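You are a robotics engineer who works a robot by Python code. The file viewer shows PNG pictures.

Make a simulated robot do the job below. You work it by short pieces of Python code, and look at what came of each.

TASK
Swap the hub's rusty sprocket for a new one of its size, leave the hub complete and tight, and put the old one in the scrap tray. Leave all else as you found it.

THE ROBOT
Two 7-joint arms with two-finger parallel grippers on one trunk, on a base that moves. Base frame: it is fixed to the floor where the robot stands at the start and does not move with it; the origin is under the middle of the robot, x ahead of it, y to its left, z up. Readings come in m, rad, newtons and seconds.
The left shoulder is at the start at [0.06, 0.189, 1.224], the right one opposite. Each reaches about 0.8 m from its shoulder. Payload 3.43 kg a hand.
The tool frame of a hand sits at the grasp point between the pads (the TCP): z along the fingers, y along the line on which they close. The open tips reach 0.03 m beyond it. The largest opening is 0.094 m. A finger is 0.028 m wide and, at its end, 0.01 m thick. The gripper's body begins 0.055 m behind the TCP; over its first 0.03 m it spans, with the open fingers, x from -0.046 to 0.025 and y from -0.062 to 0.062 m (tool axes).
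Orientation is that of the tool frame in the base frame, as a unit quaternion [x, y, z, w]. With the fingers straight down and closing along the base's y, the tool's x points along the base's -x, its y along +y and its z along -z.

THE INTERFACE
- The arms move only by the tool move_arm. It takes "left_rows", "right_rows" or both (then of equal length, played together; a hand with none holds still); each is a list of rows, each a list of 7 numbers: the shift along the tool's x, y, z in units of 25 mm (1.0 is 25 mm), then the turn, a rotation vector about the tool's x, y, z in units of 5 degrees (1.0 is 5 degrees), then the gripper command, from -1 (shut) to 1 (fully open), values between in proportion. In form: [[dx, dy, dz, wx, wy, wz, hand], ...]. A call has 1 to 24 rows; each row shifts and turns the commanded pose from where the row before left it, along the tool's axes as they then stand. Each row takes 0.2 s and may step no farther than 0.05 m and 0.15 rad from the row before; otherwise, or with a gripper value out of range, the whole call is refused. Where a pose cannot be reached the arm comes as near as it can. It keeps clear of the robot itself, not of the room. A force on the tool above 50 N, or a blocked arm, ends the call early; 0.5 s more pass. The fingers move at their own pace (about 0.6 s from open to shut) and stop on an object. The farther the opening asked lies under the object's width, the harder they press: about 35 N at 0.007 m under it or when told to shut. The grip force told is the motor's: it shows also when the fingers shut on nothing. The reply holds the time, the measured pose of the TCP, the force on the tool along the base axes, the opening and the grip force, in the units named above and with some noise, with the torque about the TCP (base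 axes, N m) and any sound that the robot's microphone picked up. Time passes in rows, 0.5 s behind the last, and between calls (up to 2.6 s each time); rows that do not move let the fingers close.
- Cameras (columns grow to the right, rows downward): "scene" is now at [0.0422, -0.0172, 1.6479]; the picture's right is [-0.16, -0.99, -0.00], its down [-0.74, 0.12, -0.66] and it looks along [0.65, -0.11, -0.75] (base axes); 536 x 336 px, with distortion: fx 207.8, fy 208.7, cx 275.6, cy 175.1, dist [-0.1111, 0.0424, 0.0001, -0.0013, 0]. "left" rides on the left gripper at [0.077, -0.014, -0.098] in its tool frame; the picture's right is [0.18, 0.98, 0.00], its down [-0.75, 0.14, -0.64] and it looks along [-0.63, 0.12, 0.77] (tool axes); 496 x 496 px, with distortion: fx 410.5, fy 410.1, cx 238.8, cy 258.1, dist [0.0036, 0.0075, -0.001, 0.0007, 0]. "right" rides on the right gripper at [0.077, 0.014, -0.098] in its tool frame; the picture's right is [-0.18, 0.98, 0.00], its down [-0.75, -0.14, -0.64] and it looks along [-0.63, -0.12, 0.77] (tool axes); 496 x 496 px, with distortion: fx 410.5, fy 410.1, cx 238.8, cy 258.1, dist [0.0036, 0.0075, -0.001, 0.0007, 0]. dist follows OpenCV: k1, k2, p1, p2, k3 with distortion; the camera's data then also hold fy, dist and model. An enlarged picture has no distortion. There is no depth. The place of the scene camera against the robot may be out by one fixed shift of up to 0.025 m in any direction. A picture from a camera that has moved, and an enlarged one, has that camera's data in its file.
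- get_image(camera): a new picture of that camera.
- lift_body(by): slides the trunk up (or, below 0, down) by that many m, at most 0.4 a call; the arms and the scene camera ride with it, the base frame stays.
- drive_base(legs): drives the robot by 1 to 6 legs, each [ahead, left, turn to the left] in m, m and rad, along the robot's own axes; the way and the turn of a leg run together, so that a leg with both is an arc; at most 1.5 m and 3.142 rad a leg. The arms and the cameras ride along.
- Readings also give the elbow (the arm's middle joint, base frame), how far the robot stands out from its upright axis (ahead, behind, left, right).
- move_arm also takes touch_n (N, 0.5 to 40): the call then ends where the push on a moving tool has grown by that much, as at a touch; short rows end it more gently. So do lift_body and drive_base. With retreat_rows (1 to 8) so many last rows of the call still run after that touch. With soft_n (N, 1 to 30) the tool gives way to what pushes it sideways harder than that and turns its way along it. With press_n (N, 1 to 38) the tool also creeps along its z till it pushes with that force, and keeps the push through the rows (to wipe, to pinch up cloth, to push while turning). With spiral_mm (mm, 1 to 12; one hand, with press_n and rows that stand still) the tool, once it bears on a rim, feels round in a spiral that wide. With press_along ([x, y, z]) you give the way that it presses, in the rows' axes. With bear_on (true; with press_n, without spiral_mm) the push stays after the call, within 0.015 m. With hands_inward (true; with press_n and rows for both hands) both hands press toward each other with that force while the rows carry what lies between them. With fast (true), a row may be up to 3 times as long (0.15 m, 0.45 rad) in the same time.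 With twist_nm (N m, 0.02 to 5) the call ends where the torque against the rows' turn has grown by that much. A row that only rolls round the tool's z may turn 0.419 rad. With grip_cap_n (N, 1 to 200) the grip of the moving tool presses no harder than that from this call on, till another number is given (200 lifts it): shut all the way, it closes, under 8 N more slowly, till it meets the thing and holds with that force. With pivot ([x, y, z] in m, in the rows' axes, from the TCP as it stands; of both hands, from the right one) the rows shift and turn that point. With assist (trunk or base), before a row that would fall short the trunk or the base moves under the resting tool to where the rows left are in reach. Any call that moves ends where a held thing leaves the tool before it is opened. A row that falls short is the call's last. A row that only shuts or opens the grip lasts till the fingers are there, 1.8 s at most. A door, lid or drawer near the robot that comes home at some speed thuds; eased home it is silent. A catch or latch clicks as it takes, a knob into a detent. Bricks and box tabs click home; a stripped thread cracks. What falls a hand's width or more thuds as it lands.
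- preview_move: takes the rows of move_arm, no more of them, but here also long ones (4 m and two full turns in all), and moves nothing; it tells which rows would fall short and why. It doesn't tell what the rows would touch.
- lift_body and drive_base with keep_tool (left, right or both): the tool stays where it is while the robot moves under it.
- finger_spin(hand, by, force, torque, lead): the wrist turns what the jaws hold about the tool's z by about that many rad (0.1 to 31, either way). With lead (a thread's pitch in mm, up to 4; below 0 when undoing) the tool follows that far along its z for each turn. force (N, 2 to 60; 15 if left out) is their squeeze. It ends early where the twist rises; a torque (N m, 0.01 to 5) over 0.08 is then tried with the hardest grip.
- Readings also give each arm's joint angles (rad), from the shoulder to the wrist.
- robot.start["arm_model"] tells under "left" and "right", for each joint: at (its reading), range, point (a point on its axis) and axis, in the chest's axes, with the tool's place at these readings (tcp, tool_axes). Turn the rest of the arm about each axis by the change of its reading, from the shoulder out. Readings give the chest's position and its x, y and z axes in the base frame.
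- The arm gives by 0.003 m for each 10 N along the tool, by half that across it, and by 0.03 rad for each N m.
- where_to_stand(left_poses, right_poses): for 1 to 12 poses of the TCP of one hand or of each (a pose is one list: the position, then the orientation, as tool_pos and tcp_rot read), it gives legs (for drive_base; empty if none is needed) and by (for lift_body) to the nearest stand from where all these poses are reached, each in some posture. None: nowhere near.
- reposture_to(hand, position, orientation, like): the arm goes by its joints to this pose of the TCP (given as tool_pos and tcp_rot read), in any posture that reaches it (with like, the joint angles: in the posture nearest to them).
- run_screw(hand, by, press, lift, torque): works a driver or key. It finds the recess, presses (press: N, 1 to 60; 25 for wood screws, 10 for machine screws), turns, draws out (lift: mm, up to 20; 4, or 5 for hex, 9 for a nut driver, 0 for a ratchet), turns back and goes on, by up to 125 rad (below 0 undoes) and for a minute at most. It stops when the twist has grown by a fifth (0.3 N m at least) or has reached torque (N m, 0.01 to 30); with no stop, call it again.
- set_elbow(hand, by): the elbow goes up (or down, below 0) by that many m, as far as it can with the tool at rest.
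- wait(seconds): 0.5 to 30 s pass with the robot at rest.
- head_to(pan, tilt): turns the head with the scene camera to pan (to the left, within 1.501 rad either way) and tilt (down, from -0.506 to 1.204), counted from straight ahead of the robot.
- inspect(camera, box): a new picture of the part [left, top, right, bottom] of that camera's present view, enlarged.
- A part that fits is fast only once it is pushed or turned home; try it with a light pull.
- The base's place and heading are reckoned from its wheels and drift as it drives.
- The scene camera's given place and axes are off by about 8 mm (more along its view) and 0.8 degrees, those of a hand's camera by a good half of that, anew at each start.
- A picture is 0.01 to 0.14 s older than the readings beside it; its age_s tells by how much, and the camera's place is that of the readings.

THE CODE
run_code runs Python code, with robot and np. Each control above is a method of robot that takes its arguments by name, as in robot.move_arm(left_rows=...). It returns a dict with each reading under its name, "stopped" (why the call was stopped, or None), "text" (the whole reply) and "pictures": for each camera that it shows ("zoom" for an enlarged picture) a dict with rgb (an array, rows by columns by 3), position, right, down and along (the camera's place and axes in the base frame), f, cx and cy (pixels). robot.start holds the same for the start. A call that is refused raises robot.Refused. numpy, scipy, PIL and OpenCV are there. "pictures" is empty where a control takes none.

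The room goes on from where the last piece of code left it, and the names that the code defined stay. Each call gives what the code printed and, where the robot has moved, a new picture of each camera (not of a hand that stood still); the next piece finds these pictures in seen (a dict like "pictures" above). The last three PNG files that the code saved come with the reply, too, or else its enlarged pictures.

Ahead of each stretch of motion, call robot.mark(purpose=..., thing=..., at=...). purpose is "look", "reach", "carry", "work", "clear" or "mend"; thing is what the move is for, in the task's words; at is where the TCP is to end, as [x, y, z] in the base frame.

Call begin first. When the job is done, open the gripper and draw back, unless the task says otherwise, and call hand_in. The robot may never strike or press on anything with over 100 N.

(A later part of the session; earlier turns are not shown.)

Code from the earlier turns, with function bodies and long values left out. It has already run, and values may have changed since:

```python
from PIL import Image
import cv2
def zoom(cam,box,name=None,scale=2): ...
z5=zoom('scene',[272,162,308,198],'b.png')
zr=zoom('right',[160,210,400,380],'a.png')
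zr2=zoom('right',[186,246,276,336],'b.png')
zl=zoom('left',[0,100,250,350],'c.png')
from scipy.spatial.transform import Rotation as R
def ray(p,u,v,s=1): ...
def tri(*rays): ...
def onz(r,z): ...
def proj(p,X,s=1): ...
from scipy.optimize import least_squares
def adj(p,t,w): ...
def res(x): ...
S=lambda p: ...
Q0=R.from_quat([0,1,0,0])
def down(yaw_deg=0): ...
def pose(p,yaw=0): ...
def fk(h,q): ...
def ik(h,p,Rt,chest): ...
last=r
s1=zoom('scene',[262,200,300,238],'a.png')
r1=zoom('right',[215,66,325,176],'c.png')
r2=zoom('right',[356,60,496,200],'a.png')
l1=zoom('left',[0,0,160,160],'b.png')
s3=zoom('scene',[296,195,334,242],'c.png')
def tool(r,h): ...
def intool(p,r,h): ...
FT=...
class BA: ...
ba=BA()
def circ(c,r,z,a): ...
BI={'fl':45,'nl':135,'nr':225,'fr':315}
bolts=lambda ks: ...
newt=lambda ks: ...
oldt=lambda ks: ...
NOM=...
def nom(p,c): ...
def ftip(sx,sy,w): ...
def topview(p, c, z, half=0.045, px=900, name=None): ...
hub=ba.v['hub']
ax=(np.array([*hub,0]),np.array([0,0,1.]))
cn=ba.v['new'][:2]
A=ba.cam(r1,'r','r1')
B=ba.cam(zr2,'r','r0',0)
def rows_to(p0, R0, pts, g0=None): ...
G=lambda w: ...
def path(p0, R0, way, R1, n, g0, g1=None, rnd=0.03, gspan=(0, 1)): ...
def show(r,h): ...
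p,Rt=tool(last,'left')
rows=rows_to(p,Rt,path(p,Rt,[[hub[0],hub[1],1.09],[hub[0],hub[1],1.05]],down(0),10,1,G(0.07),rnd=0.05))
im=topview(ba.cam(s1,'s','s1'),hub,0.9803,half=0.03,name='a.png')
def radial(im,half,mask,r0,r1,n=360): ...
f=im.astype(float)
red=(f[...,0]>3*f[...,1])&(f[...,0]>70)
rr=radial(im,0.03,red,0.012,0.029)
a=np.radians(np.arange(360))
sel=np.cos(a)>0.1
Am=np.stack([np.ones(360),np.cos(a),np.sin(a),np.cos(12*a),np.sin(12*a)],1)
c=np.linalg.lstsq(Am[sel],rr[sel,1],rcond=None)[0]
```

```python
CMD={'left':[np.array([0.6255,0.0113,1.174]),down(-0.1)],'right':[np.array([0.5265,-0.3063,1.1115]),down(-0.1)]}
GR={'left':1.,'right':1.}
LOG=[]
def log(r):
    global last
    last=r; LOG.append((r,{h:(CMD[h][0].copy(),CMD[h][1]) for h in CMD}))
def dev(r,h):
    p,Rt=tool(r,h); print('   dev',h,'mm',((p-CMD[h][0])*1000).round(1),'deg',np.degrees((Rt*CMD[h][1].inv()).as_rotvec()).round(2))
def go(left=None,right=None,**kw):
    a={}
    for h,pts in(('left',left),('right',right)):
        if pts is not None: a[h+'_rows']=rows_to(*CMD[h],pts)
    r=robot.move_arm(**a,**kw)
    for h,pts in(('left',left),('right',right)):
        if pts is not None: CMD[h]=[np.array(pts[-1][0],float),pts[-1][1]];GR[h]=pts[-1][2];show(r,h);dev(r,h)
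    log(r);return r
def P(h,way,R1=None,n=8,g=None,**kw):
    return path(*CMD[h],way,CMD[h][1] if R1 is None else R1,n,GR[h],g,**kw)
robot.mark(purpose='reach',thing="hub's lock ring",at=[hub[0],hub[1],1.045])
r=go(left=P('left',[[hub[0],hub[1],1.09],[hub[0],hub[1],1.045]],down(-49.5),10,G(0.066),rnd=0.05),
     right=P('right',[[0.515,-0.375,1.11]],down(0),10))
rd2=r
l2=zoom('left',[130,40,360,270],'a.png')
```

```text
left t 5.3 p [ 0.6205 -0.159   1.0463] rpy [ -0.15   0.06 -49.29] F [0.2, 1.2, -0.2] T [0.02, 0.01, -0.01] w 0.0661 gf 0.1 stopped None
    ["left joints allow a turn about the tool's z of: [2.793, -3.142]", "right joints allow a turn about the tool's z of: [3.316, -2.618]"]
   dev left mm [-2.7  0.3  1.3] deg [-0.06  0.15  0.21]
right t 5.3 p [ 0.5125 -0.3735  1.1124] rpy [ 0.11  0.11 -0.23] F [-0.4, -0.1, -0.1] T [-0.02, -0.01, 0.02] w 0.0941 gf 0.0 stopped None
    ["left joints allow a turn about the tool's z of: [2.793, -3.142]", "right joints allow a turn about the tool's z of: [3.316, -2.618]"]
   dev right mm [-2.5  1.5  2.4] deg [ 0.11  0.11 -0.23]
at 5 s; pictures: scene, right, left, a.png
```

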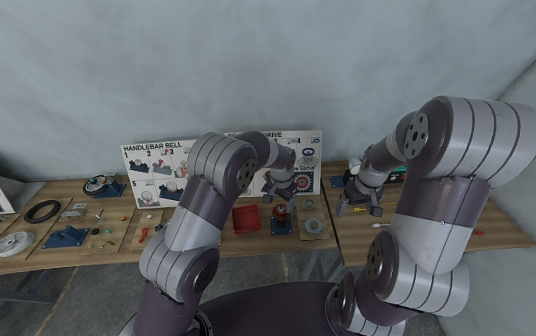

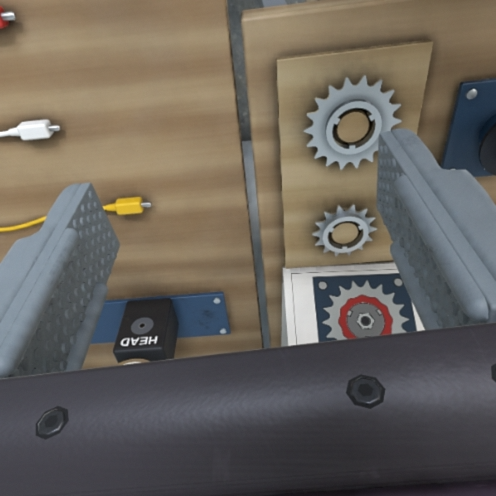

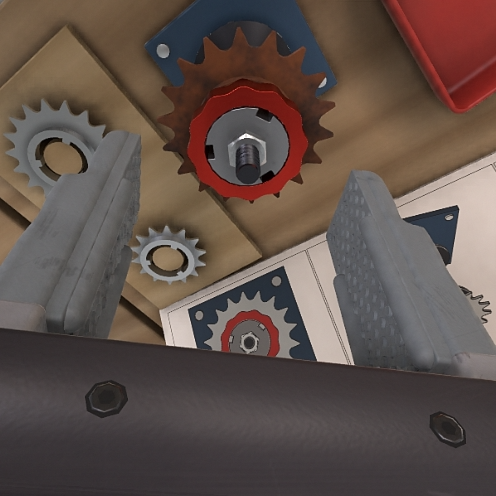

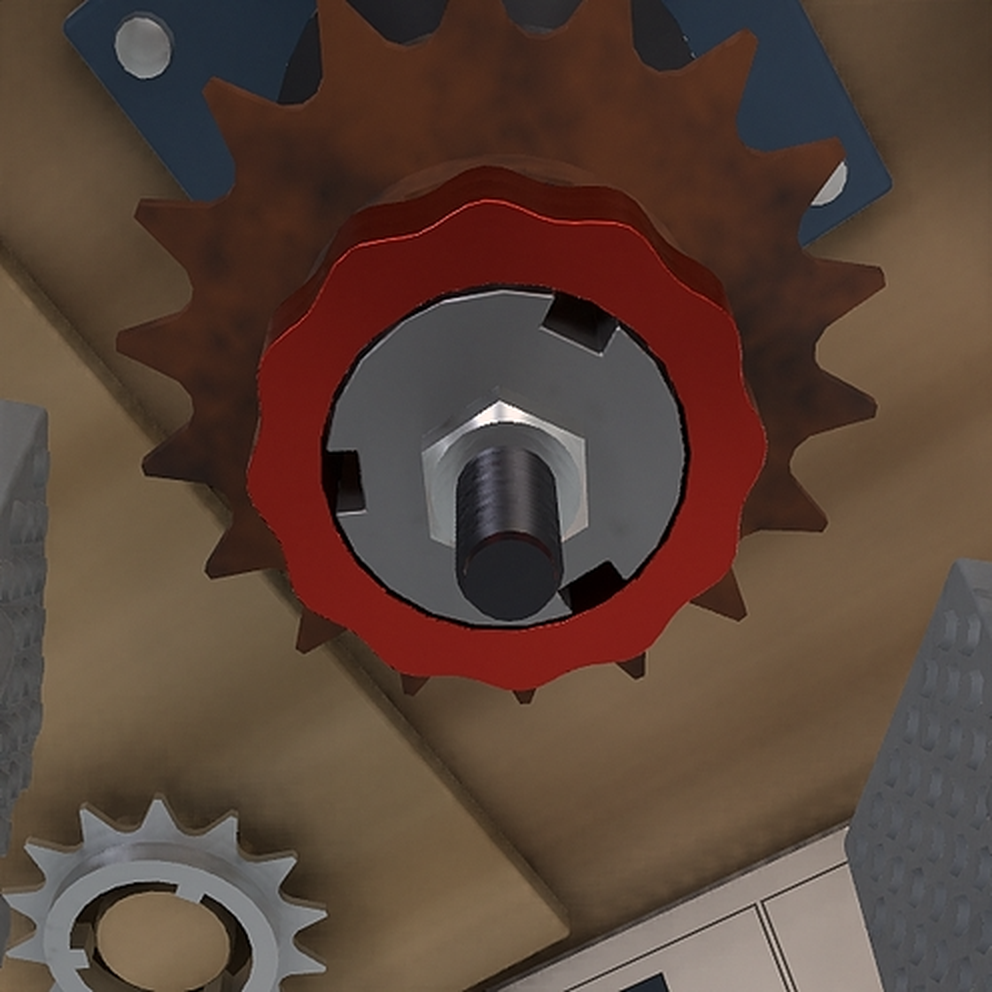

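```python
print(rd2['text'])
fl3=zoom('left',[0,90,180,270],'a.png')
fl4=zoom('left',[290,150,450,310],'b.png')
r3=zoom('right',[296,40,496,240],'c.png')
ba.shot('l2');ba.shot('r2')
print(proj(ba.cam(l2,'l','l2'),oldt(range(18))(ba.v),2).round().tolist())
print(proj(ba.cam(fl3,'l','l2'),newt(range(18))(ba.v),2).round().tolist())
print(proj(ba.cam(r3,'r','r2'),newt(range(18))(ba.v),2).round().tolist())
for h,p in(('left',l2),('left',fl3),('left',rd2['pictures'].get('left',l2)),('left',seen['left']),('right',r3),('right',seen['right'])):
    q=intool(p,rd2,h); print(h,p['position'],[q[k] for k in('position','right','along')])
```

```text
clock: 5.3
left_tool_pos: [0.6205, -0.159, 1.0463]
left_tcp_rot: [0.417, 0.909, -0.001, -0.001]
left_force: [0.2, 1.2, -0.2]
left_torque: [0.02, 0.01, -0.01]
left_gripper_width: 0.0661
left_gripper_force: 0.1
left_joint angles: [-0.635, 0.805, -0.003, 1.564, 0.002, 0.78, -0.225]
left_elbow: [0.4492, -0.0278, 1.4199]
right_tool_pos: [0.5125, -0.3735, 1.1124]
right_tcp_rot: [0.002, 1.0, 0.001, -0.001]
right_force: [-0.4, -0.1, -0.1]
right_torque: [-0.02, -0.01, 0.02]
right_gripper_width: 0.0941
right_gripper_force: 0.0
right_joint angles: [0.407, 0.096, 0.279, 2.149, 0.0, 0.618, -0.407]
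right_elbow: [0.3388, -0.2983, 1.5155]
left joints allow a turn about the tool's z of: [2.793, -3.142]
right joints allow a turn about the tool's z of: [3.316, -2.618]
trunk travel left (down, up): [-0.796, 0.194]
robot x, y, heading: [0.1844, -0.0707, -0.005]
stands out: [0.492, 0.249, 0.279, 0.367]
chest position: [0.1867, -0.071, 1.2231]
chest axes: [[1.0, -0.0011, -0.0012], [0.0011, 1.0, 0.001], [0.0012, -0.001, 1.0]]
head pan, tilt: [-0.164, 0.852]
[[307.0, 11.0], [452.0, -31.0], [603.0, -15.0], [733.0, 56.0], [823.0, 166.0], [864.0, 296.0], [856.0, 425.0], [806.0, 539.0], [725.0, 628.0], [623.0, 686.0], [509.0, 711.0], [394.0, 702.0], [286.0, 658.0], [195.0, 583.0], [130.0, 479.0], [103.0, 356.0], [123.0, 224.0], [192.0, 102.0]]
[[121.0, 93.0], [227.0, 62.0], [349.0, 74.0], [469.0, 124.0], [569.0, 205.0], [637.0, 304.0], [667.0, 406.0], [658.0, 498.0], [614.0, 572.0], [543.0, 622.0], [452.0, 644.0], [349.0, 636.0], [246.0, 599.0], [150.0, 536.0], [74.0, 451.0], [26.0, 352.0], [16.0, 250.0], [48.0, 159.0]]
[[346.0, 176.0], [428.0, 198.0], [489.0, 249.0], [523.0, 320.0], [526.0, 401.0], [500.0, 480.0], [450.0, 550.0], [383.0, 603.0], [306.0, 634.0], [228.0, 641.0], [156.0, 624.0], [97.0, 584.0], [58.0, 525.0], [43.0, 450.0], [58.0, 369.0], [101.0, 291.0], [170.0, 226.0], [255.0, 186.0]]
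left [ 0.5605 -0.1085  1.1436] [array([ 0.0775, -0.0128, -0.0972]), array([ 0.1823,  0.9833, -0.    ]), array([-0.6302,  0.1169,  0.7677])]
left [ 0.5605 -0.1085  1.1436] [array([ 0.0775, -0.0128, -0.0972]), array([ 0.1823,  0.9833, -0.    ]), array([-0.6302,  0.1169,  0.7677])]
left [ 0.5605 -0.1085  1.1436] [array([ 0.0775, -0.0128, -0.0972]), array([ 0.1823,  0.9833, -0.    ]), array([-0.6302,  0.1169,  0.7677])]
left [ 0.5605 -0.1085  1.1436] [array([ 0.0775, -0.0128, -0.0972]), array([ 0.1823,  0.9833, -0.    ]), array([-0.6302,  0.1169,  0.7677])]
right [ 0.4365 -0.3609  1.2087] [array([ 0.0762,  0.0125, -0.0961]), array([-0.1818,  0.9833,  0.002 ]), array([-0.6299, -0.1179,  0.7676])]
right [ 0.4365 -0.3609  1.2087] [array([ 0.0762,  0.0125, -0.0961]), array([-0.1818,  0.9833,  0.002 ]), array([-0.6299, -0.1179,  0.7676])]
at 5 s; pictures: a.png, b.png, c.png
```

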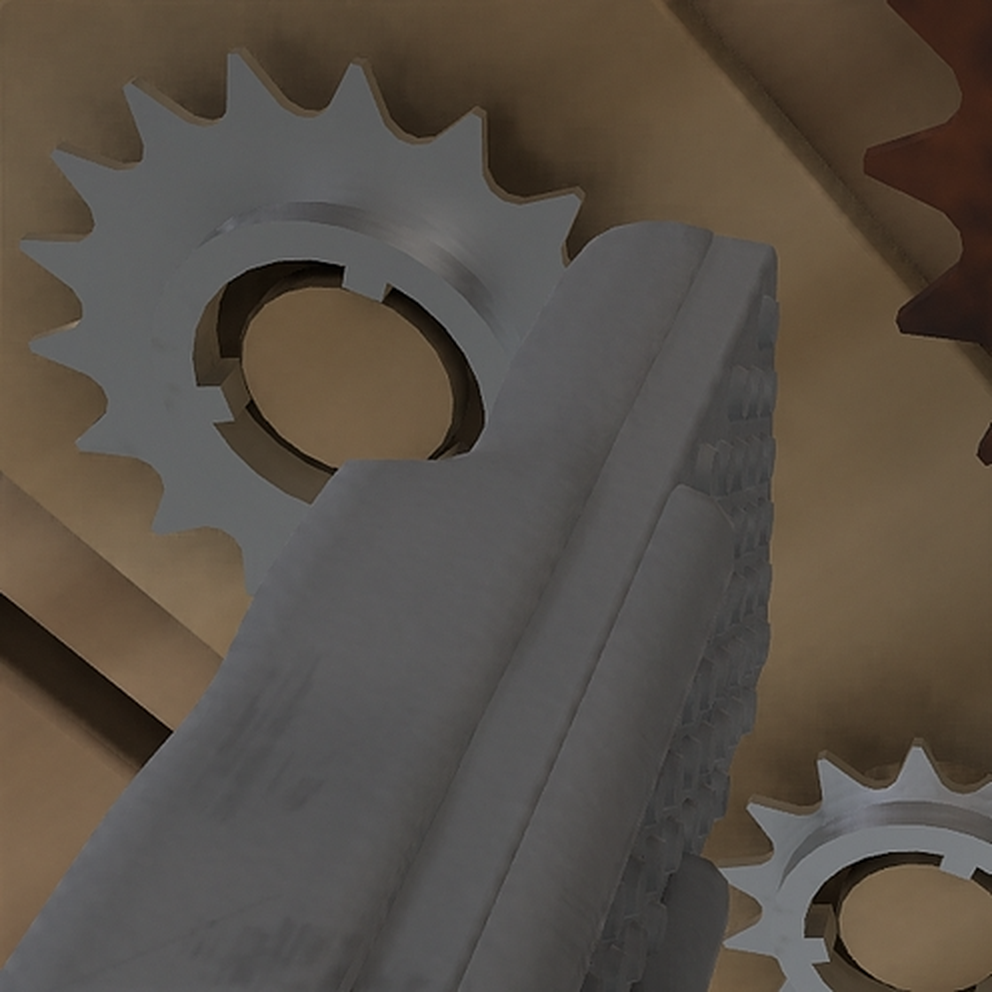

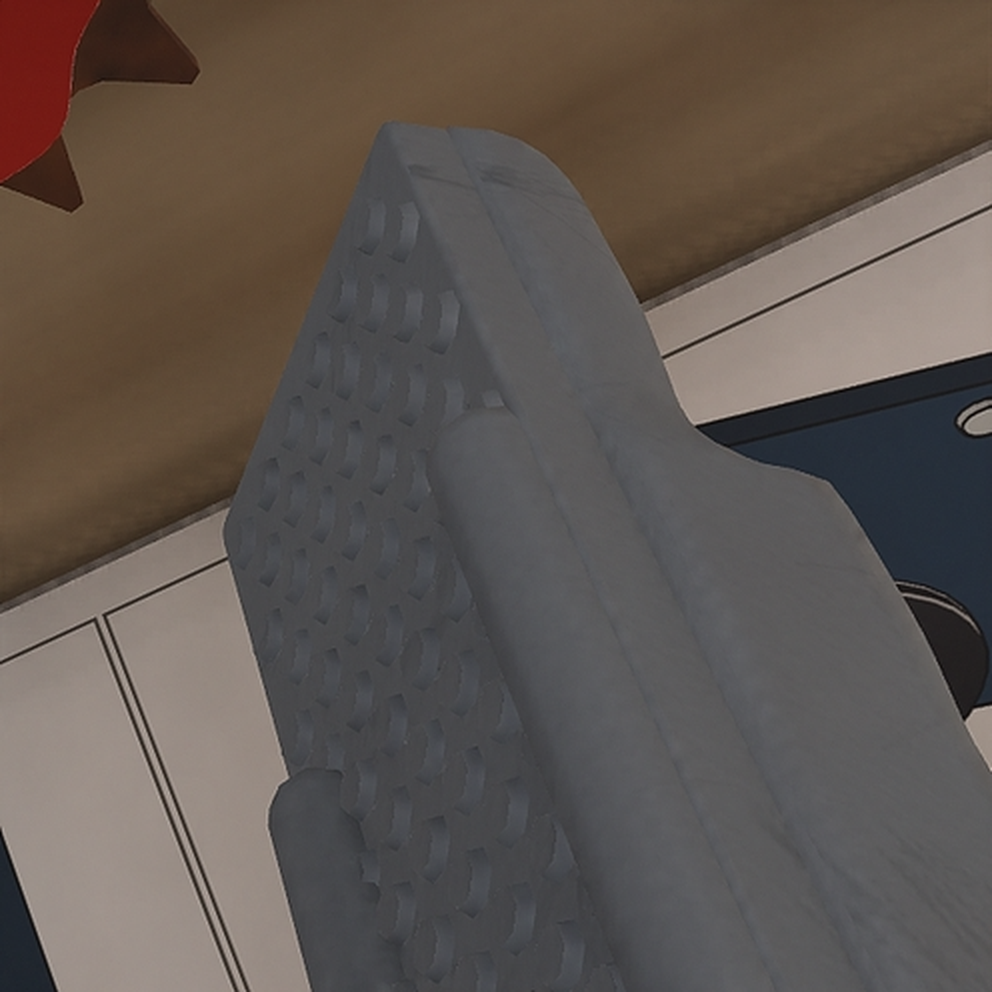

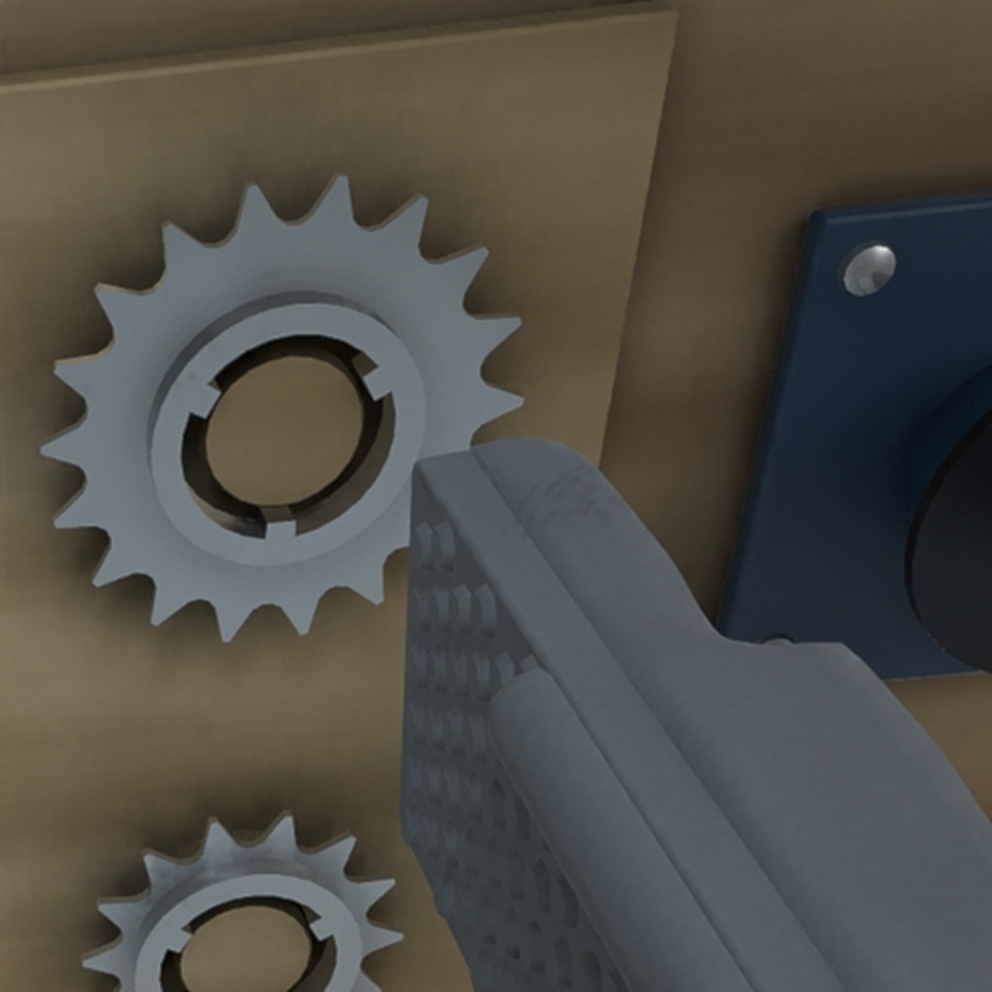

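```python
for n in list(ba.v):
    if n.startswith('shot_'):
        k=1.6 if n.endswith('1') else 1
        ba.pr[n]=(np.zeros(6),np.array([0.0004*k]*3+[0.0012*k]*3))
ba.add('l2o',l2,'l','l2',oldt(range(3,18)),[(747,36),(838,149),(883,279),(875,409),(824,525),(742,616),(639,677),(525,703),(409,694),(300,650),(208,573),(144,468),(117,343),(138,210),(208,86)],2)
ba.add('l2b',l2,'l','l2',bolts(['nr']),[(143,48)],1.5)
ba.add('fl3n',fl3,'l','l2',newt([0,1,2,3,4,13,14,15,16,17]),[(128,87),(235,55),(357,65),(477,114),(577,194),(157,531),(79,446),(31,347),(21,245),(54,153)],2)
ba.add('r3n',r3,'r','r2',newt([0,1,2,3,4,7,8,9,10,11,12,13,14,15,16,17]),[(343,177),(424,198),(487,250),(521,321),(523,401),(380,603),(304,634),(226,641),(154,625),(95,585),(55,525),(41,451),(55,370),(99,291),(167,226),(252,186)],1.5)
ba.add('r3b',r3,'r','r2',bolts(['nr']),[(870,270)],1.5)
ba.add('fl4',nom(fl3,'l'),'l',None,ftip(1,-1,0.066),[(777,247)],3)
ba.add('fl5',nom(fl4,'l'),'l',None,ftip(1,1,0.066),[(385,120)],3)
ba.add('fl6',nom(fl4,'l'),'l',None,ftip(-1,1,0.066),[(221,531)],3)
ba.var('ring',[0.025,0.9803,-0.078]); ba.var('axz',1.0026)
lobes=lambda ks:(lambda v:circ(v['hub'],v['ring'][0],v['ring'][1],v['ring'][2]+np.radians(30)*np.array(ks)))
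axtop=lambda v:np.array([[*v['hub'],v['axz'][0]]])
print(proj(ba.cam(l2,'l','l2'),lobes(range(12))(ba.v),2).round().tolist())
ba.add('l2a',l2,'l','l2',axtop,[(509,580)],2)
ba.add('z5a',z5,'s','s0',axtop,[(529,105)],2,0)
ba.add('s1a',s1,'s','s1',axtop,[(538,108)],2)
ba.solve()
hub=ba.v['hub']; ax=(np.array([*hub,0]),np.array([0,0,1.]))
print(tri(ray(ba.cam(z5,'s','s0',0),526,171,2),ax),tri(ray(ba.cam(s1,'s','s1'),537.5,163,2),ax))
```

```text
[[622.0, 667.0], [711.0, 581.0], [746.0, 462.0], [712.0, 336.0], [608.0, 243.0], [464.0, 216.0], [327.0, 266.0], [242.0, 374.0], [229.0, 502.0], [283.0, 613.0], [382.0, 683.0], [504.0, 702.0]]
cost 36.218272382842464 372
cam_s [-0.0032  0.0086 -0.0193  0.0011 -0.0155 -0.0016] +- [0.002  0.0024 0.0023 0.0028 0.0024 0.0022]
cam_l [-0.0017  0.0008  0.009  -0.0026  0.0004  0.0078] +- [0.0003 0.0005 0.0011 0.0016 0.0017 0.0012]
cam_r [ 0.0007  0.0004  0.0044  0.0011  0.0044 -0.0027] +- [0.0003 0.0005 0.001  0.0016 0.0018 0.0014]
odo [-0.0012  0.0008 -0.0024] +- [0.0008 0.0011 0.0017]
hub [ 0.6246 -0.1583] +- [0.0006 0.0004]
bolt [ 0.0361  0.8569 -0.0748] +- [0.0001 0.0014 0.0023]
new [ 0.5894 -0.2912  0.8698  2.8919] +- [0.0006 0.0004 0.0013 0.0016]
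rt [0.0402] +- [0.0001]
old [0.9552 2.8918] +- [0.0012 0.0019]
fin [0.0137 0.001  0.0298] +- [0.0001 0.0003 0.0006]
ring [ 0.025   0.9803 -0.078 ] +- [0. 0. 0.]
axz [0.9994] +- [0.0012]
z5b 0.2; zrb 0.7; zlb 0.3; s1b 0.4; r2b 0.3; l1b 0.2; r1n 0.8; zr2n 0.8; s3n 1.1; s1o 1.0; fl0 1.1; fl1 0.9; fl2 0.2; fl3 1.7; fr0 0.6; fr1 0.9; fr2 2.9; fr3 1.1; r2o 0.9; l1o 0.3; l2o 1.4; l2b 0.3; fl3n 1.1; r3n 0.4; r3b 0.9; fl4 1.9; fl5 0.6; fl6 1.0; l2a 0.5; z5a 0.4; s1a 0.1; 
(array([ 0.6245, -0.1583,  0.9765]), [0.0001, 0.0001]) (array([ 0.6246, -0.1583,  0.9772]), [0.0001, 0.0001])
at 5 s; pictures: none, as the robot has not moved
```

```python
def orth(M):
    U,_,V=np.linalg.svd(M);return U@V
def tool_from(p,c,shot=None,v=None):
    A=ba.cam(p,c,shot,1,v);B=ba.cam(nom(p,c),c,None,1,v)
    MA=np.array([A['right'],A['down'],A['along']]).T;MB=np.array([B['right'],B['down'],B['along']]).T
    Rt=orth(MA)@orth(MB).T
    return A['position']-Rt@B['position'],R.from_matrix(Rt)
for c,p,sh in(('l',l2,'l2'),('l',l2,None),('r',r3,'r2'),('r',r3,None)):
    t,Rt=tool_from(p,c,sh);print(c,t,(Rt*Q0.inv()).as_euler('xyz',degrees=True))
t,Rt=tool_from(l2,'l','l2'); CMD['left']=[t,down(-49.45)]
t,Rt=tool_from(r3,'r','r2'); CMD['right']=[t,down(-0.1)]
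tgt=[hub[0],hub[1],0.9975]
robot.mark(purpose='reach',thing="hub's lock ring",at=tgt)
r=go(left=P('left',[[hub[0],hub[1],1.02],tgt],down(-49.4),5,G(0.060)))
rd3=r
l3=zoom('left',[100,70,380,350],'a.png')
s4=zoom('scene',[262,190,300,228],'b.png')
```

```text
l [ 0.6206 -0.1581  1.0456] [ -0.1531   0.1354 -49.3767]
l [ 0.6206 -0.1577  1.0458] [ -0.1608   0.1089 -49.3559]
r [ 0.5128 -0.3747  1.1107] [ 0.0194  0.1983 -0.1111]
r [ 0.5128 -0.3748  1.1108] [ 0.0142  0.1887 -0.129 ]
left t 6.9 p [ 0.6258 -0.1583  0.9977] rpy [  0.16   0.2  -49.29] F [0.6, -0.2, 0.4] T [0.02, -0.01, -0.03] w 0.06 gf 0.1 stopped None
    ["left joints allow a turn about the tool's z of: [2.793, -3.142]"]
   dev left mm [ 1.2 -0.   0.2] deg [0.26 0.01 0.11]
at 7 s; pictures: scene, left, a.png, b.png
```

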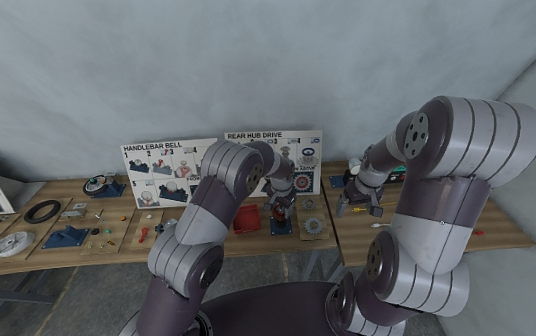

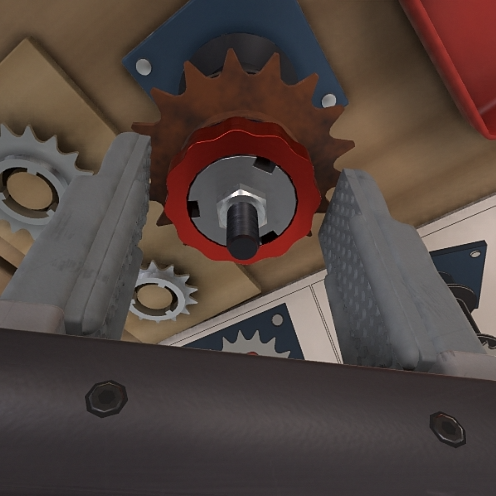

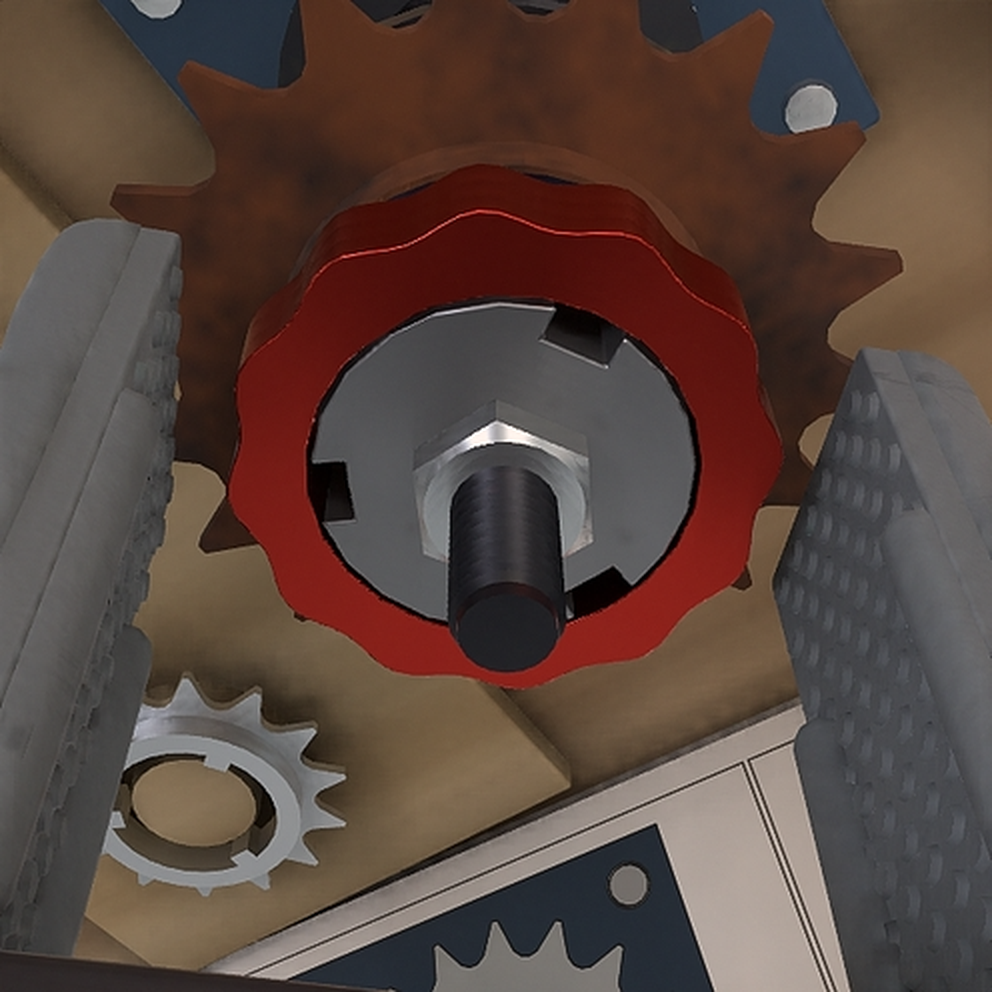

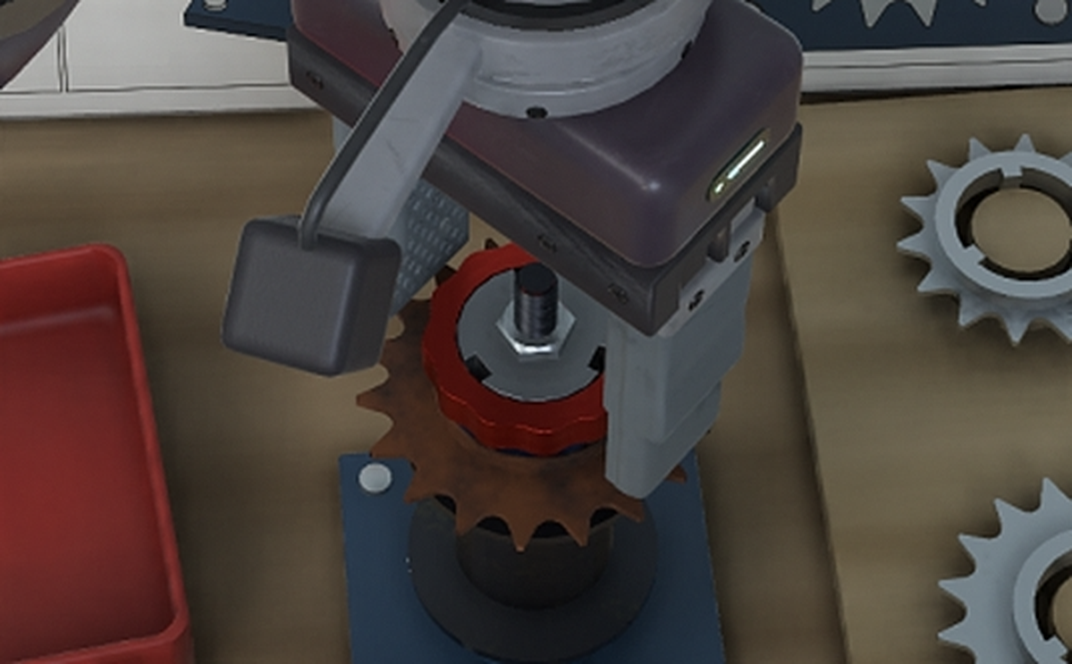

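```python
BA.shot=lambda s,n,st=0.0004,sw=0.0012:(None if 'shot_'+n in s.v else s.var('shot_'+n,np.zeros(6),[st]*3+[sw]*3))
ba.add('l3o',l3,'l','l3',oldt([3,4,5,13,16,17]),[(767,17),(861,133),(902,263),(203,548),(113,198),(184,72)],2)
ba.add('l3b',l3,'l','l3',bolts(['fl']),[(811,109)],1.5)
ba.add('l3a',l3,'l','l3',axtop,[(507,633)],2)
ba.add('fl7',nom(l3,'l'),'l',None,ftip(1,-1,0.060),[(181,235)],2)
ba.add('fl8',nom(l3,'l'),'l',None,ftip(1,1,0.060),[(861,346)],2)
ba.add('fl9',nom(l3,'l'),'l',None,ftip(-1,1,0.060),[(771,583)],2)
ba.solve()
hub=ba.v['hub']
t,Rt=tool_from(l3,'l','l3');print(t,(Rt*Q0.inv()).as_euler('xyz',degrees=True),'tip',t+Rt.apply([0,0,0.03]))
def overlay(p,cam,curves,name,sc=2):
    im=cv2.resize(np.ascontiguousarray(p['rgb']),None,fx=sc,fy=sc,interpolation=cv2.INTER_CUBIC)
    im=(255*(im/255.)**0.7).astype(np.uint8)
    for C,col in curves:
        for u,v in proj(cam,C,sc): cv2.circle(im,(int(round(u)),int(round(v))),1,col,-1)
    Image.fromarray(im).save(name)
AA=np.radians(np.arange(0,360,3))
def lobed(c,z,ph):
    rr=0.0242+0.0008*np.cos(12*(AA-ph));return np.stack([c[0]+rr*np.cos(AA),c[1]+rr*np.sin(AA),np.full(len(AA),z)],1)
zo=ba.v['old'][0]
overlay(l3,ba.cam(l3,'l','l3'),[(lobed(hub,zo+0.0215,-0.075),(0,255,0)),(lobed(hub,zo+0.0115,-0.075),(255,255,0)),(circ(hub,0.0225,zo,AA),(0,255,255)),(circ(hub,0.0175,zo+0.0215,AA),(0,255,0))],'a.png')
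```

```text
code15:35: RuntimeWarning: invalid value encountered in sqrt
  s.v=s.unpack(so.x); sd=s.unpack(np.sqrt(np.diag(np.linalg.pinv(so.jac.T@so.jac)))); s.sd=sd
cost 42.611761185095766 400
cam_s [-0.003   0.0083 -0.02    0.0005 -0.0157 -0.0019] +- [0.002  0.0023 0.0022 0.0026 0.0024 0.0022]
cam_l [-0.0018  0.0007  0.0092 -0.003   0.0006  0.0083] +- [0.0002 0.0004 0.001  0.0014 0.0014 0.0011]
cam_r [ 0.0009  0.0005  0.0047  0.0019  0.0034 -0.0033] +- [0.0003 0.0005 0.0009 0.0015 0.0017 0.0014]
odo [-0.0018  0.001  -0.0022] +- [0.0008 0.0011 0.0017]
hub [ 0.6248 -0.1582] +- [0.0005 0.0003]
bolt [ 0.0362  0.8554 -0.0741] +- [0.0001 0.0012 0.0022]
new [ 0.5895 -0.2915  0.8685  2.8921] +- [0.0005 0.0004 0.0011 0.0015]
rt [0.0403] +- [0.0001]
old [0.9542 2.8924] +- [0.001  0.0017]
fin [0.0137 0.0009 0.0298] +- [0.0001 0.0002 0.0006]
ring [ 0.025   0.9803 -0.078 ] +- [nan  0.  0.]
axz [0.9984] +- [0.001]
z5b 0.2; zrb 0.7; zlb 0.3; s1b 0.4; r2b 0.3; l1b 0.4; r1n 0.7; zr2n 0.8; s3n 1.1; s1o 1.0; fl0 0.6; fl1 1.5; fl2 0.4; fl3 1.7; fr0 0.8; fr1 0.7; fr2 2.9; fr3 0.4; r2o 1.0; l1o 0.4; l2o 1.4; l2b 0.2; fl3n 1.0; r3n 0.5; r3b 1.0; fl4 1.5; fl5 1.0; fl6 0.6; l2a 0.3; z5a 0.3; s1a 0.1; l3o 1.2; l3b 0.6; l3a 0.7; fl7 0.8; fl8 0.5; fl9 0.8; 
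[ 0.6249 -0.1584  0.9961] [  0.1822   0.1858 -49.285 ] tip [ 0.625  -0.1583  0.9661]
at 7 s; pictures: a.png
```

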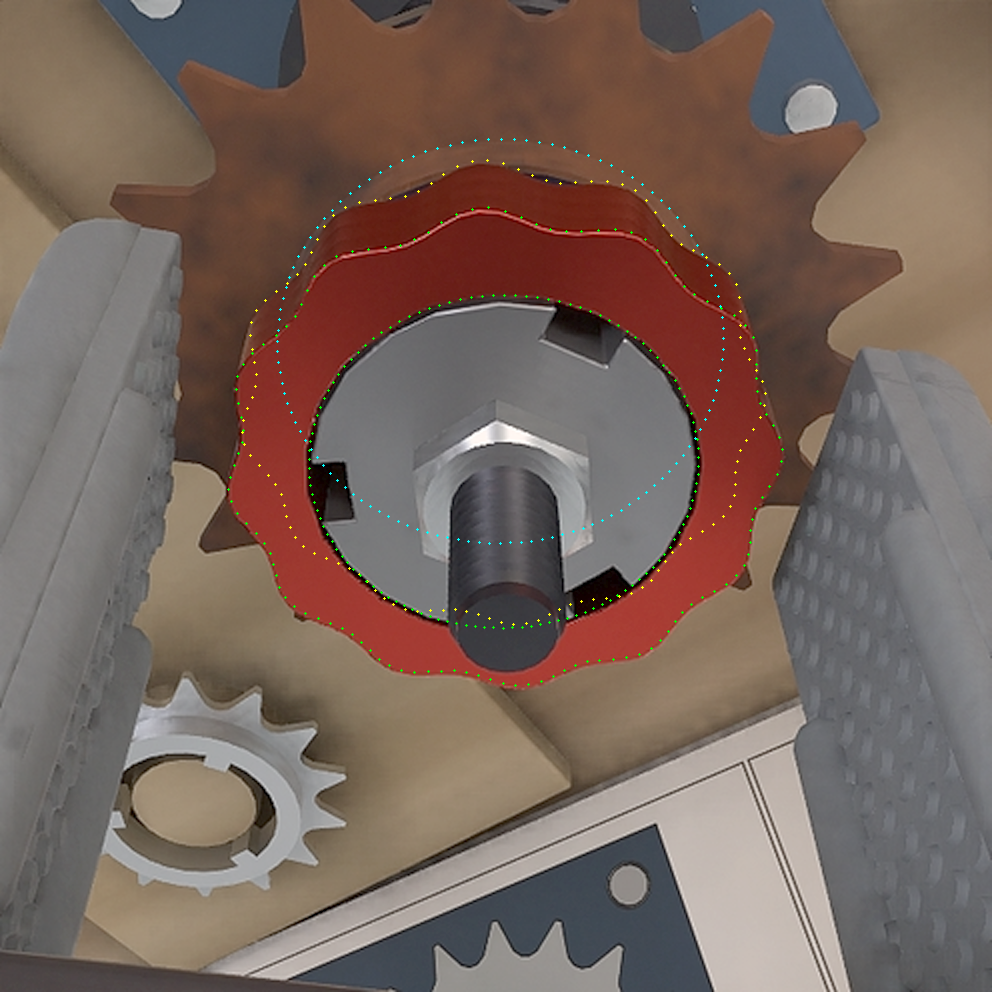

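```python
del ba.v['ring']
robot.mark(purpose='work',thing="hub's lock ring",at=[hub[0],hub[1],0.9985])
r=robot.finger_spin(hand='left',by=-6.28,force=25,torque=1.2,lead=-1.0); log(r); show(r,'left'); print(r['left_joint angles'])
rd4=r
l4=zoom('left',[100,70,380,350],'a.png')
```

```text
left t 24.9 p [ 0.6257 -0.1585  1.0004] rpy [ -0.38   0.83 -49.44] F [-0.2, 0.1, 1.0] T [-0.01, -0.01, 0.0] w 0.0715 gf 0.0 stopped None
    ['fingers rolled: -6.283', 'strokes: 4']
[-0.628, 0.803, 0.225, 1.396, 0.002, 0.73, -0.236]
at 25 s; pictures: scene, left, a.png
```

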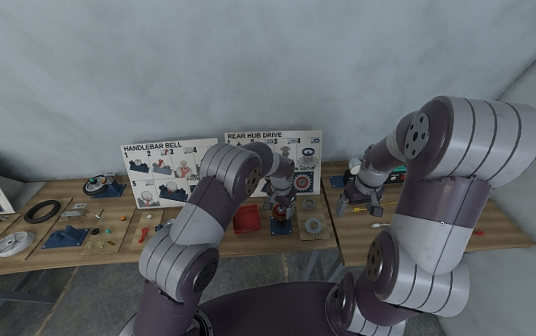

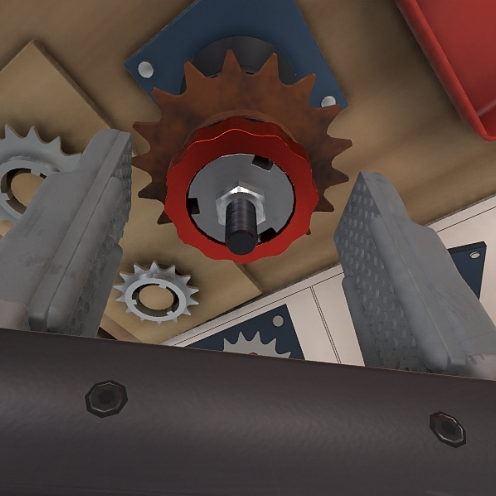

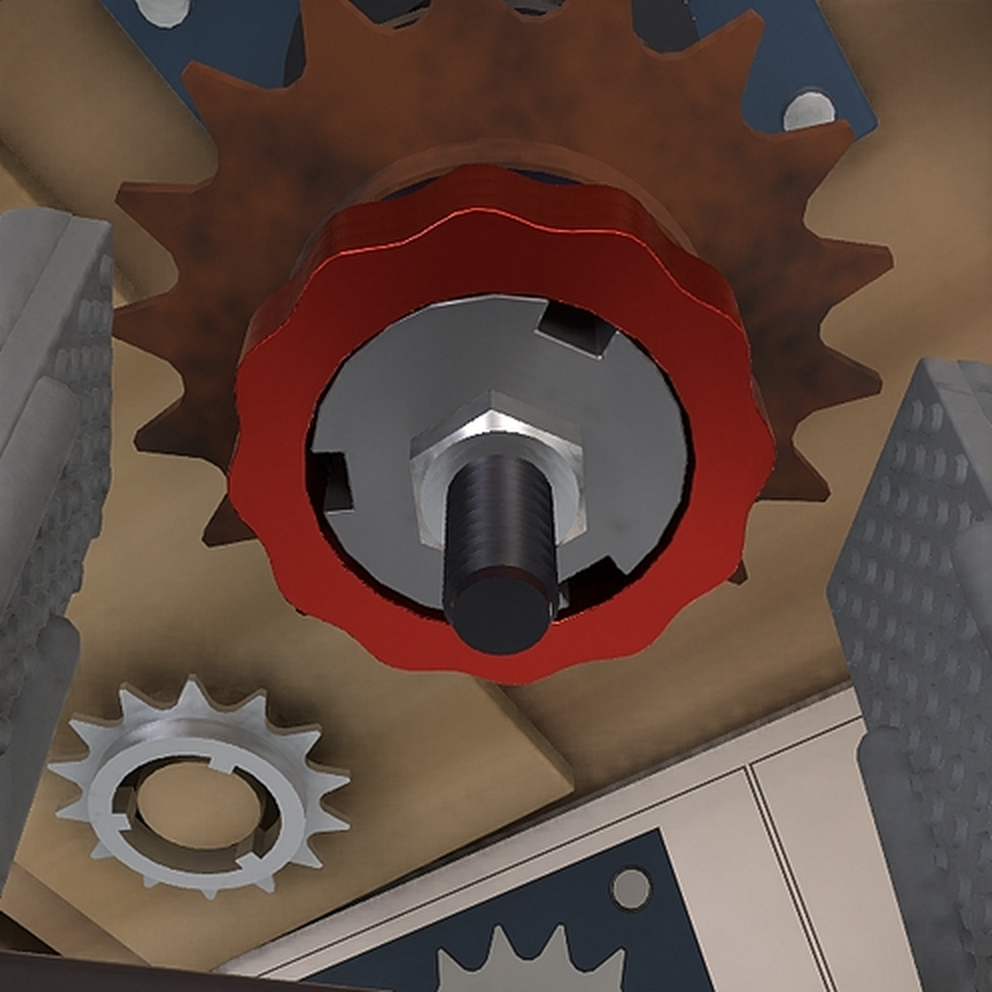

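```python
ba.add('l4o',l4,'l','l4',oldt([3,4,5,6,7,8,13,14,15,16,17]),[(759,15),(851,129),(891,257),(881,384),(828,496),(743,581),(205,544),(136,446),(113,325),(118,197),(187,72)],2)
ba.add('l4a',l4,'l','l4',axtop,[(501,617)],2)
ba.add('l4b',l4,'l','l4',bolts(['fl']),[(809,116)],2)
ba.solve(False); hub=ba.v['hub'];zo=ba.v['old'][0];print(hub,zo,ba.v['shot_l4'])
t,Rt=tool_from(l4,'l','l4');print(t,(Rt*Q0.inv()).as_euler('xyz',degrees=True),'tip',t+Rt.apply([0,0,0.03]))
print(rd4['chest position'],rd3['chest position'],rd4['chest axes'])
from scipy.ndimage import map_coordinates,gaussian_filter
from scipy.optimize import minimize
def edgefit(p,cam,fn,x0,steps,sig=(2,0.8)):
    x=np.array(x0,float);steps=np.array(steps,float)
    for sg in sig:
        f=(p['rgb']/255.)**0.6
        g=np.sqrt(sum(gaussian_filter(f[...,k],sg,order=o)**2 for k in range(3) for o in((0,1),(1,0))))
        g=np.sqrt(g)
        def c(y):
            uv=proj(cam,fn(x+y*steps));return -map_coordinates(g,[uv[:,1],uv[:,0]],order=1,mode='nearest').mean()
        n=len(x);so=minimize(c,np.zeros(n),method='Nelder-Mead',options=dict(initial_simplex=np.vstack([np.zeros(n),np.eye(n)]),xatol=1e-2,fatol=1e-6))
        x=x+so.x*steps
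    return x
for p,sh in((l3,'l3'),(l4,'l4')):
    cam=ba.cam(p,'l',sh)
    x=edgefit(p,cam,lambda x:lobed(hub,x[0],x[1]),[zo+0.0222,-0.075],[0.0007,0.03]);print(sh,(x[0]-zo)*1000,np.degrees(x[1]))
overlay(l4,cam,[(lobed(hub,*x),(0,255,0))],'a.png')
```

```text
[ 0.6246 -0.1579] 0.9542750967513427 [-0.0003  0.0003  0.001  -0.0004 -0.0008  0.0008]
[ 0.6244 -0.1573  0.9996] [ -0.2971   0.7131 -49.4846] tip [ 0.6241 -0.1571  0.9696]
[0.1869, -0.0711, 1.2231] [0.1869, -0.0712, 1.2231] [[1.0, -0.0011, -0.0014], [0.0011, 1.0, 0.0011], [0.0014, -0.0011, 1.0]]
l3 21.999477810874414 -4.490517015885491
l4 23.30978346177437 -4.522420475497303
at 25 s; pictures: a.png
```

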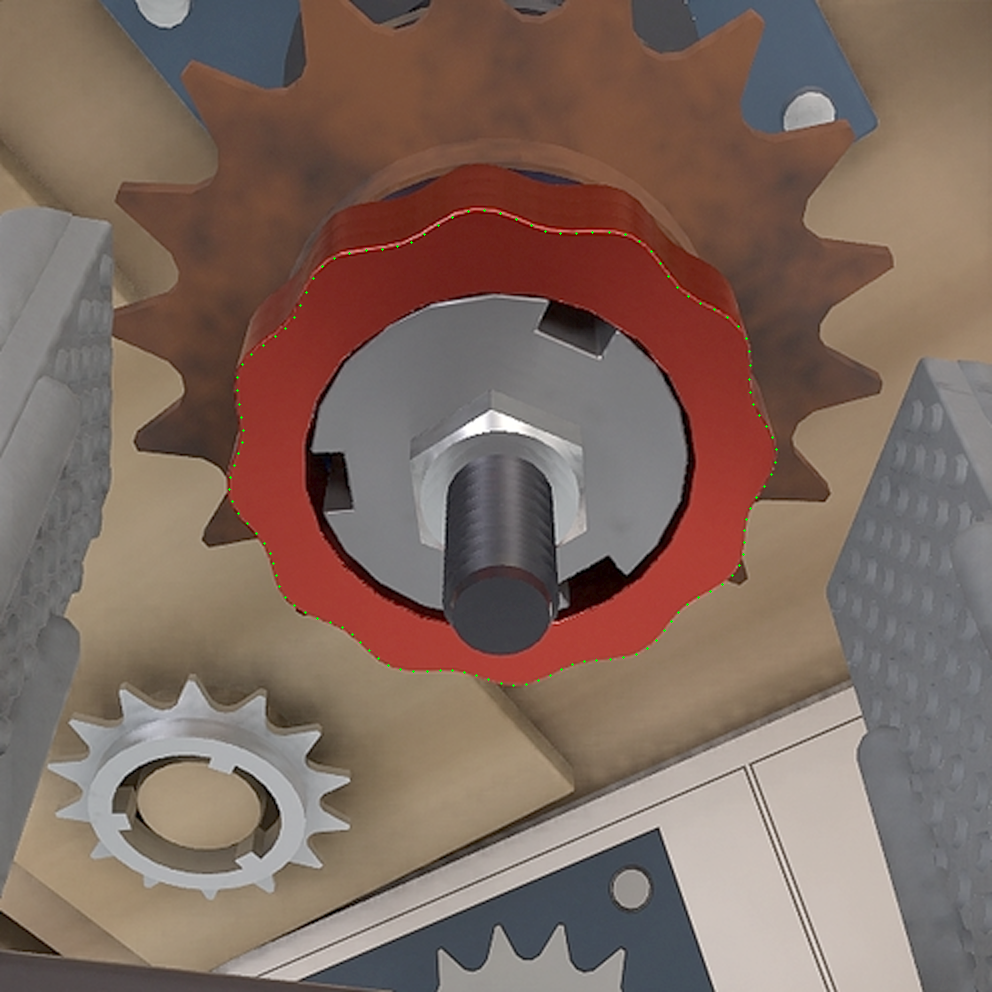

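```python
def avgR(*Rs): return R.concatenate(list(Rs)).mean()
CMD['left']=[t,avgR(Rt,tool(rd4,'left')[1])]
robot.mark(purpose='work',thing="hub's lock ring",at=[hub[0],hub[1],1.001])
go(left=P('left',[[hub[0],hub[1],0.9978]],down(-49.4),1,G(0.056)))
r=robot.finger_spin(hand='left',by=-12.56,force=20,torque=1.0,lead=-1.4); log(r); show(r,'left'); print(r['left_joint angles'])
rd5=r
l5=zoom('left',[100,70,380,350],'a.png')
```

```text
left t 25.5 p [ 0.6243 -0.158   0.9981] rpy [ -0.06  -0.15 -49.54] F [0.3, 0.7, -0.6] T [-0.01, -0.02, 0.04] w 0.0556 gf 0.0 stopped None
    ["left joints allow a turn about the tool's z of: [2.793, -3.142]"]
   dev left mm [-0.3 -0.1  0.3] deg [-0.15 -0.06 -0.14]
left t 57.0 p [ 0.6258 -0.1585  1.0032] rpy [  0.4   -0.32 -49.95] F [-0.6, 0.0, 0.9] T [0.01, -0.04, -0.01] w 0.0717 gf 0.0 stopped None
    ['fingers rolled: -12.566', 'strokes: 6']
[-0.632, 0.712, 0.386, 1.309, -0.009, 0.728, -0.234]
at 57 s; pictures: scene, a.png
```

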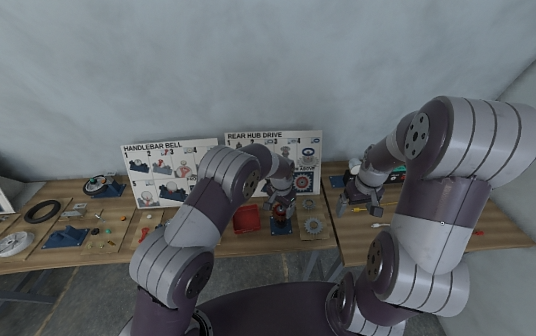

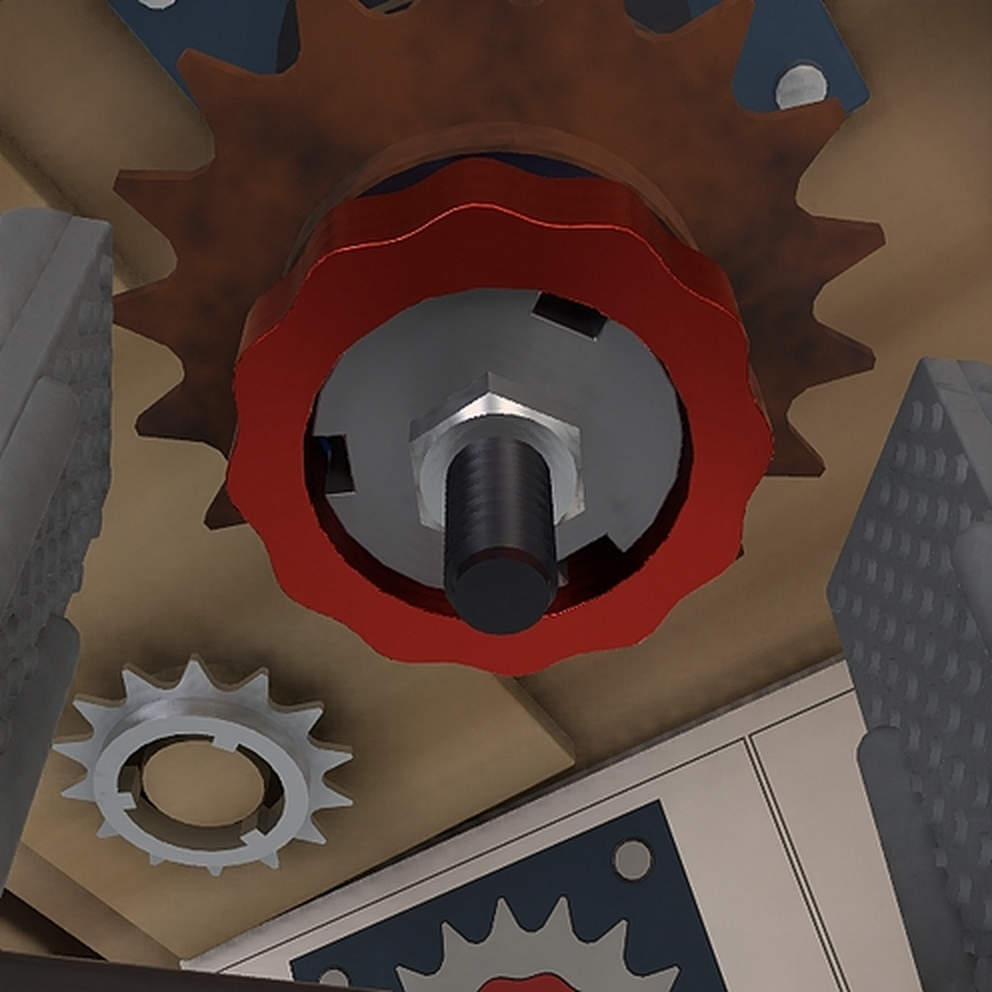

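```python
ba.add('l5o',l5,'l','l5',oldt([4,5,6,7,8,13,14,15,16,17]),[(842,105),(883,234),(874,358),(822,472),(742,556),(207,526),(139,431),(114,308),(116,182),(182,58)],2)
ba.add('l5a',l5,'l','l5',axtop,[(501,597)],2)
ba.add('l5b',l5,'l','l5',bolts(['fl']),[(801,88)],2)
ba.solve(False); hub=ba.v['hub'];zo=ba.v['old'][0];print(hub,zo,ba.v['shot_l5'])
t,Rt=tool_from(l5,'l','l5');print(t,(Rt*Q0.inv()).as_euler('xyz',degrees=True),'tip',t+Rt.apply([0,0,0.03]))
cam=ba.cam(l5,'l','l5')
x=edgefit(l5,cam,lambda x:lobed(hub,x[0],x[1]),[zo+0.026,-0.075],[0.0007,0.03]);print((x[0]-zo)*1000,np.degrees(x[1]))
```

```text
[ 0.6251 -0.1578] 0.9538508530286557 [-0.0011 -0.0002 -0.0004  0.0006 -0.0018 -0.0001]
[ 0.6249 -0.1573  1.0018] [  0.4009  -0.2284 -50.0371] tip [ 0.6251 -0.1572  0.9718]
25.52604508264922 -5.639125219986584
at 57 s; pictures: none, as the robot has not moved
```

```python
robot.mark(purpose='work',thing="hub's lock ring",at=[hub[0],hub[1],1.008])
r=robot.finger_spin(hand='left',by=-31,force=20,torque=1.0,lead=-1.0); log(r); show(r,'left'); print(r['left_joint angles'])
rd6=r
l6=zoom('left',[100,70,380,350],'a.png')
```

```text
left t 64.0 p [ 0.6246 -0.1592  1.0084] rpy [ -0.32   0.06 109.95] F [0.4, -0.3, -1.1] T [-0.02, -0.02, -0.01] w 0.0476 gf 20.4 stopped it has come off its thread and is still held
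    ['fingers rolled: -2.793', 'strokes: 2', 'stopped: it has come off its thread and is still held']
[-0.632, 0.7, 0.393, 1.302, -0.007, 0.744, 2.555]
at 64 s; pictures: scene, left, a.png
```

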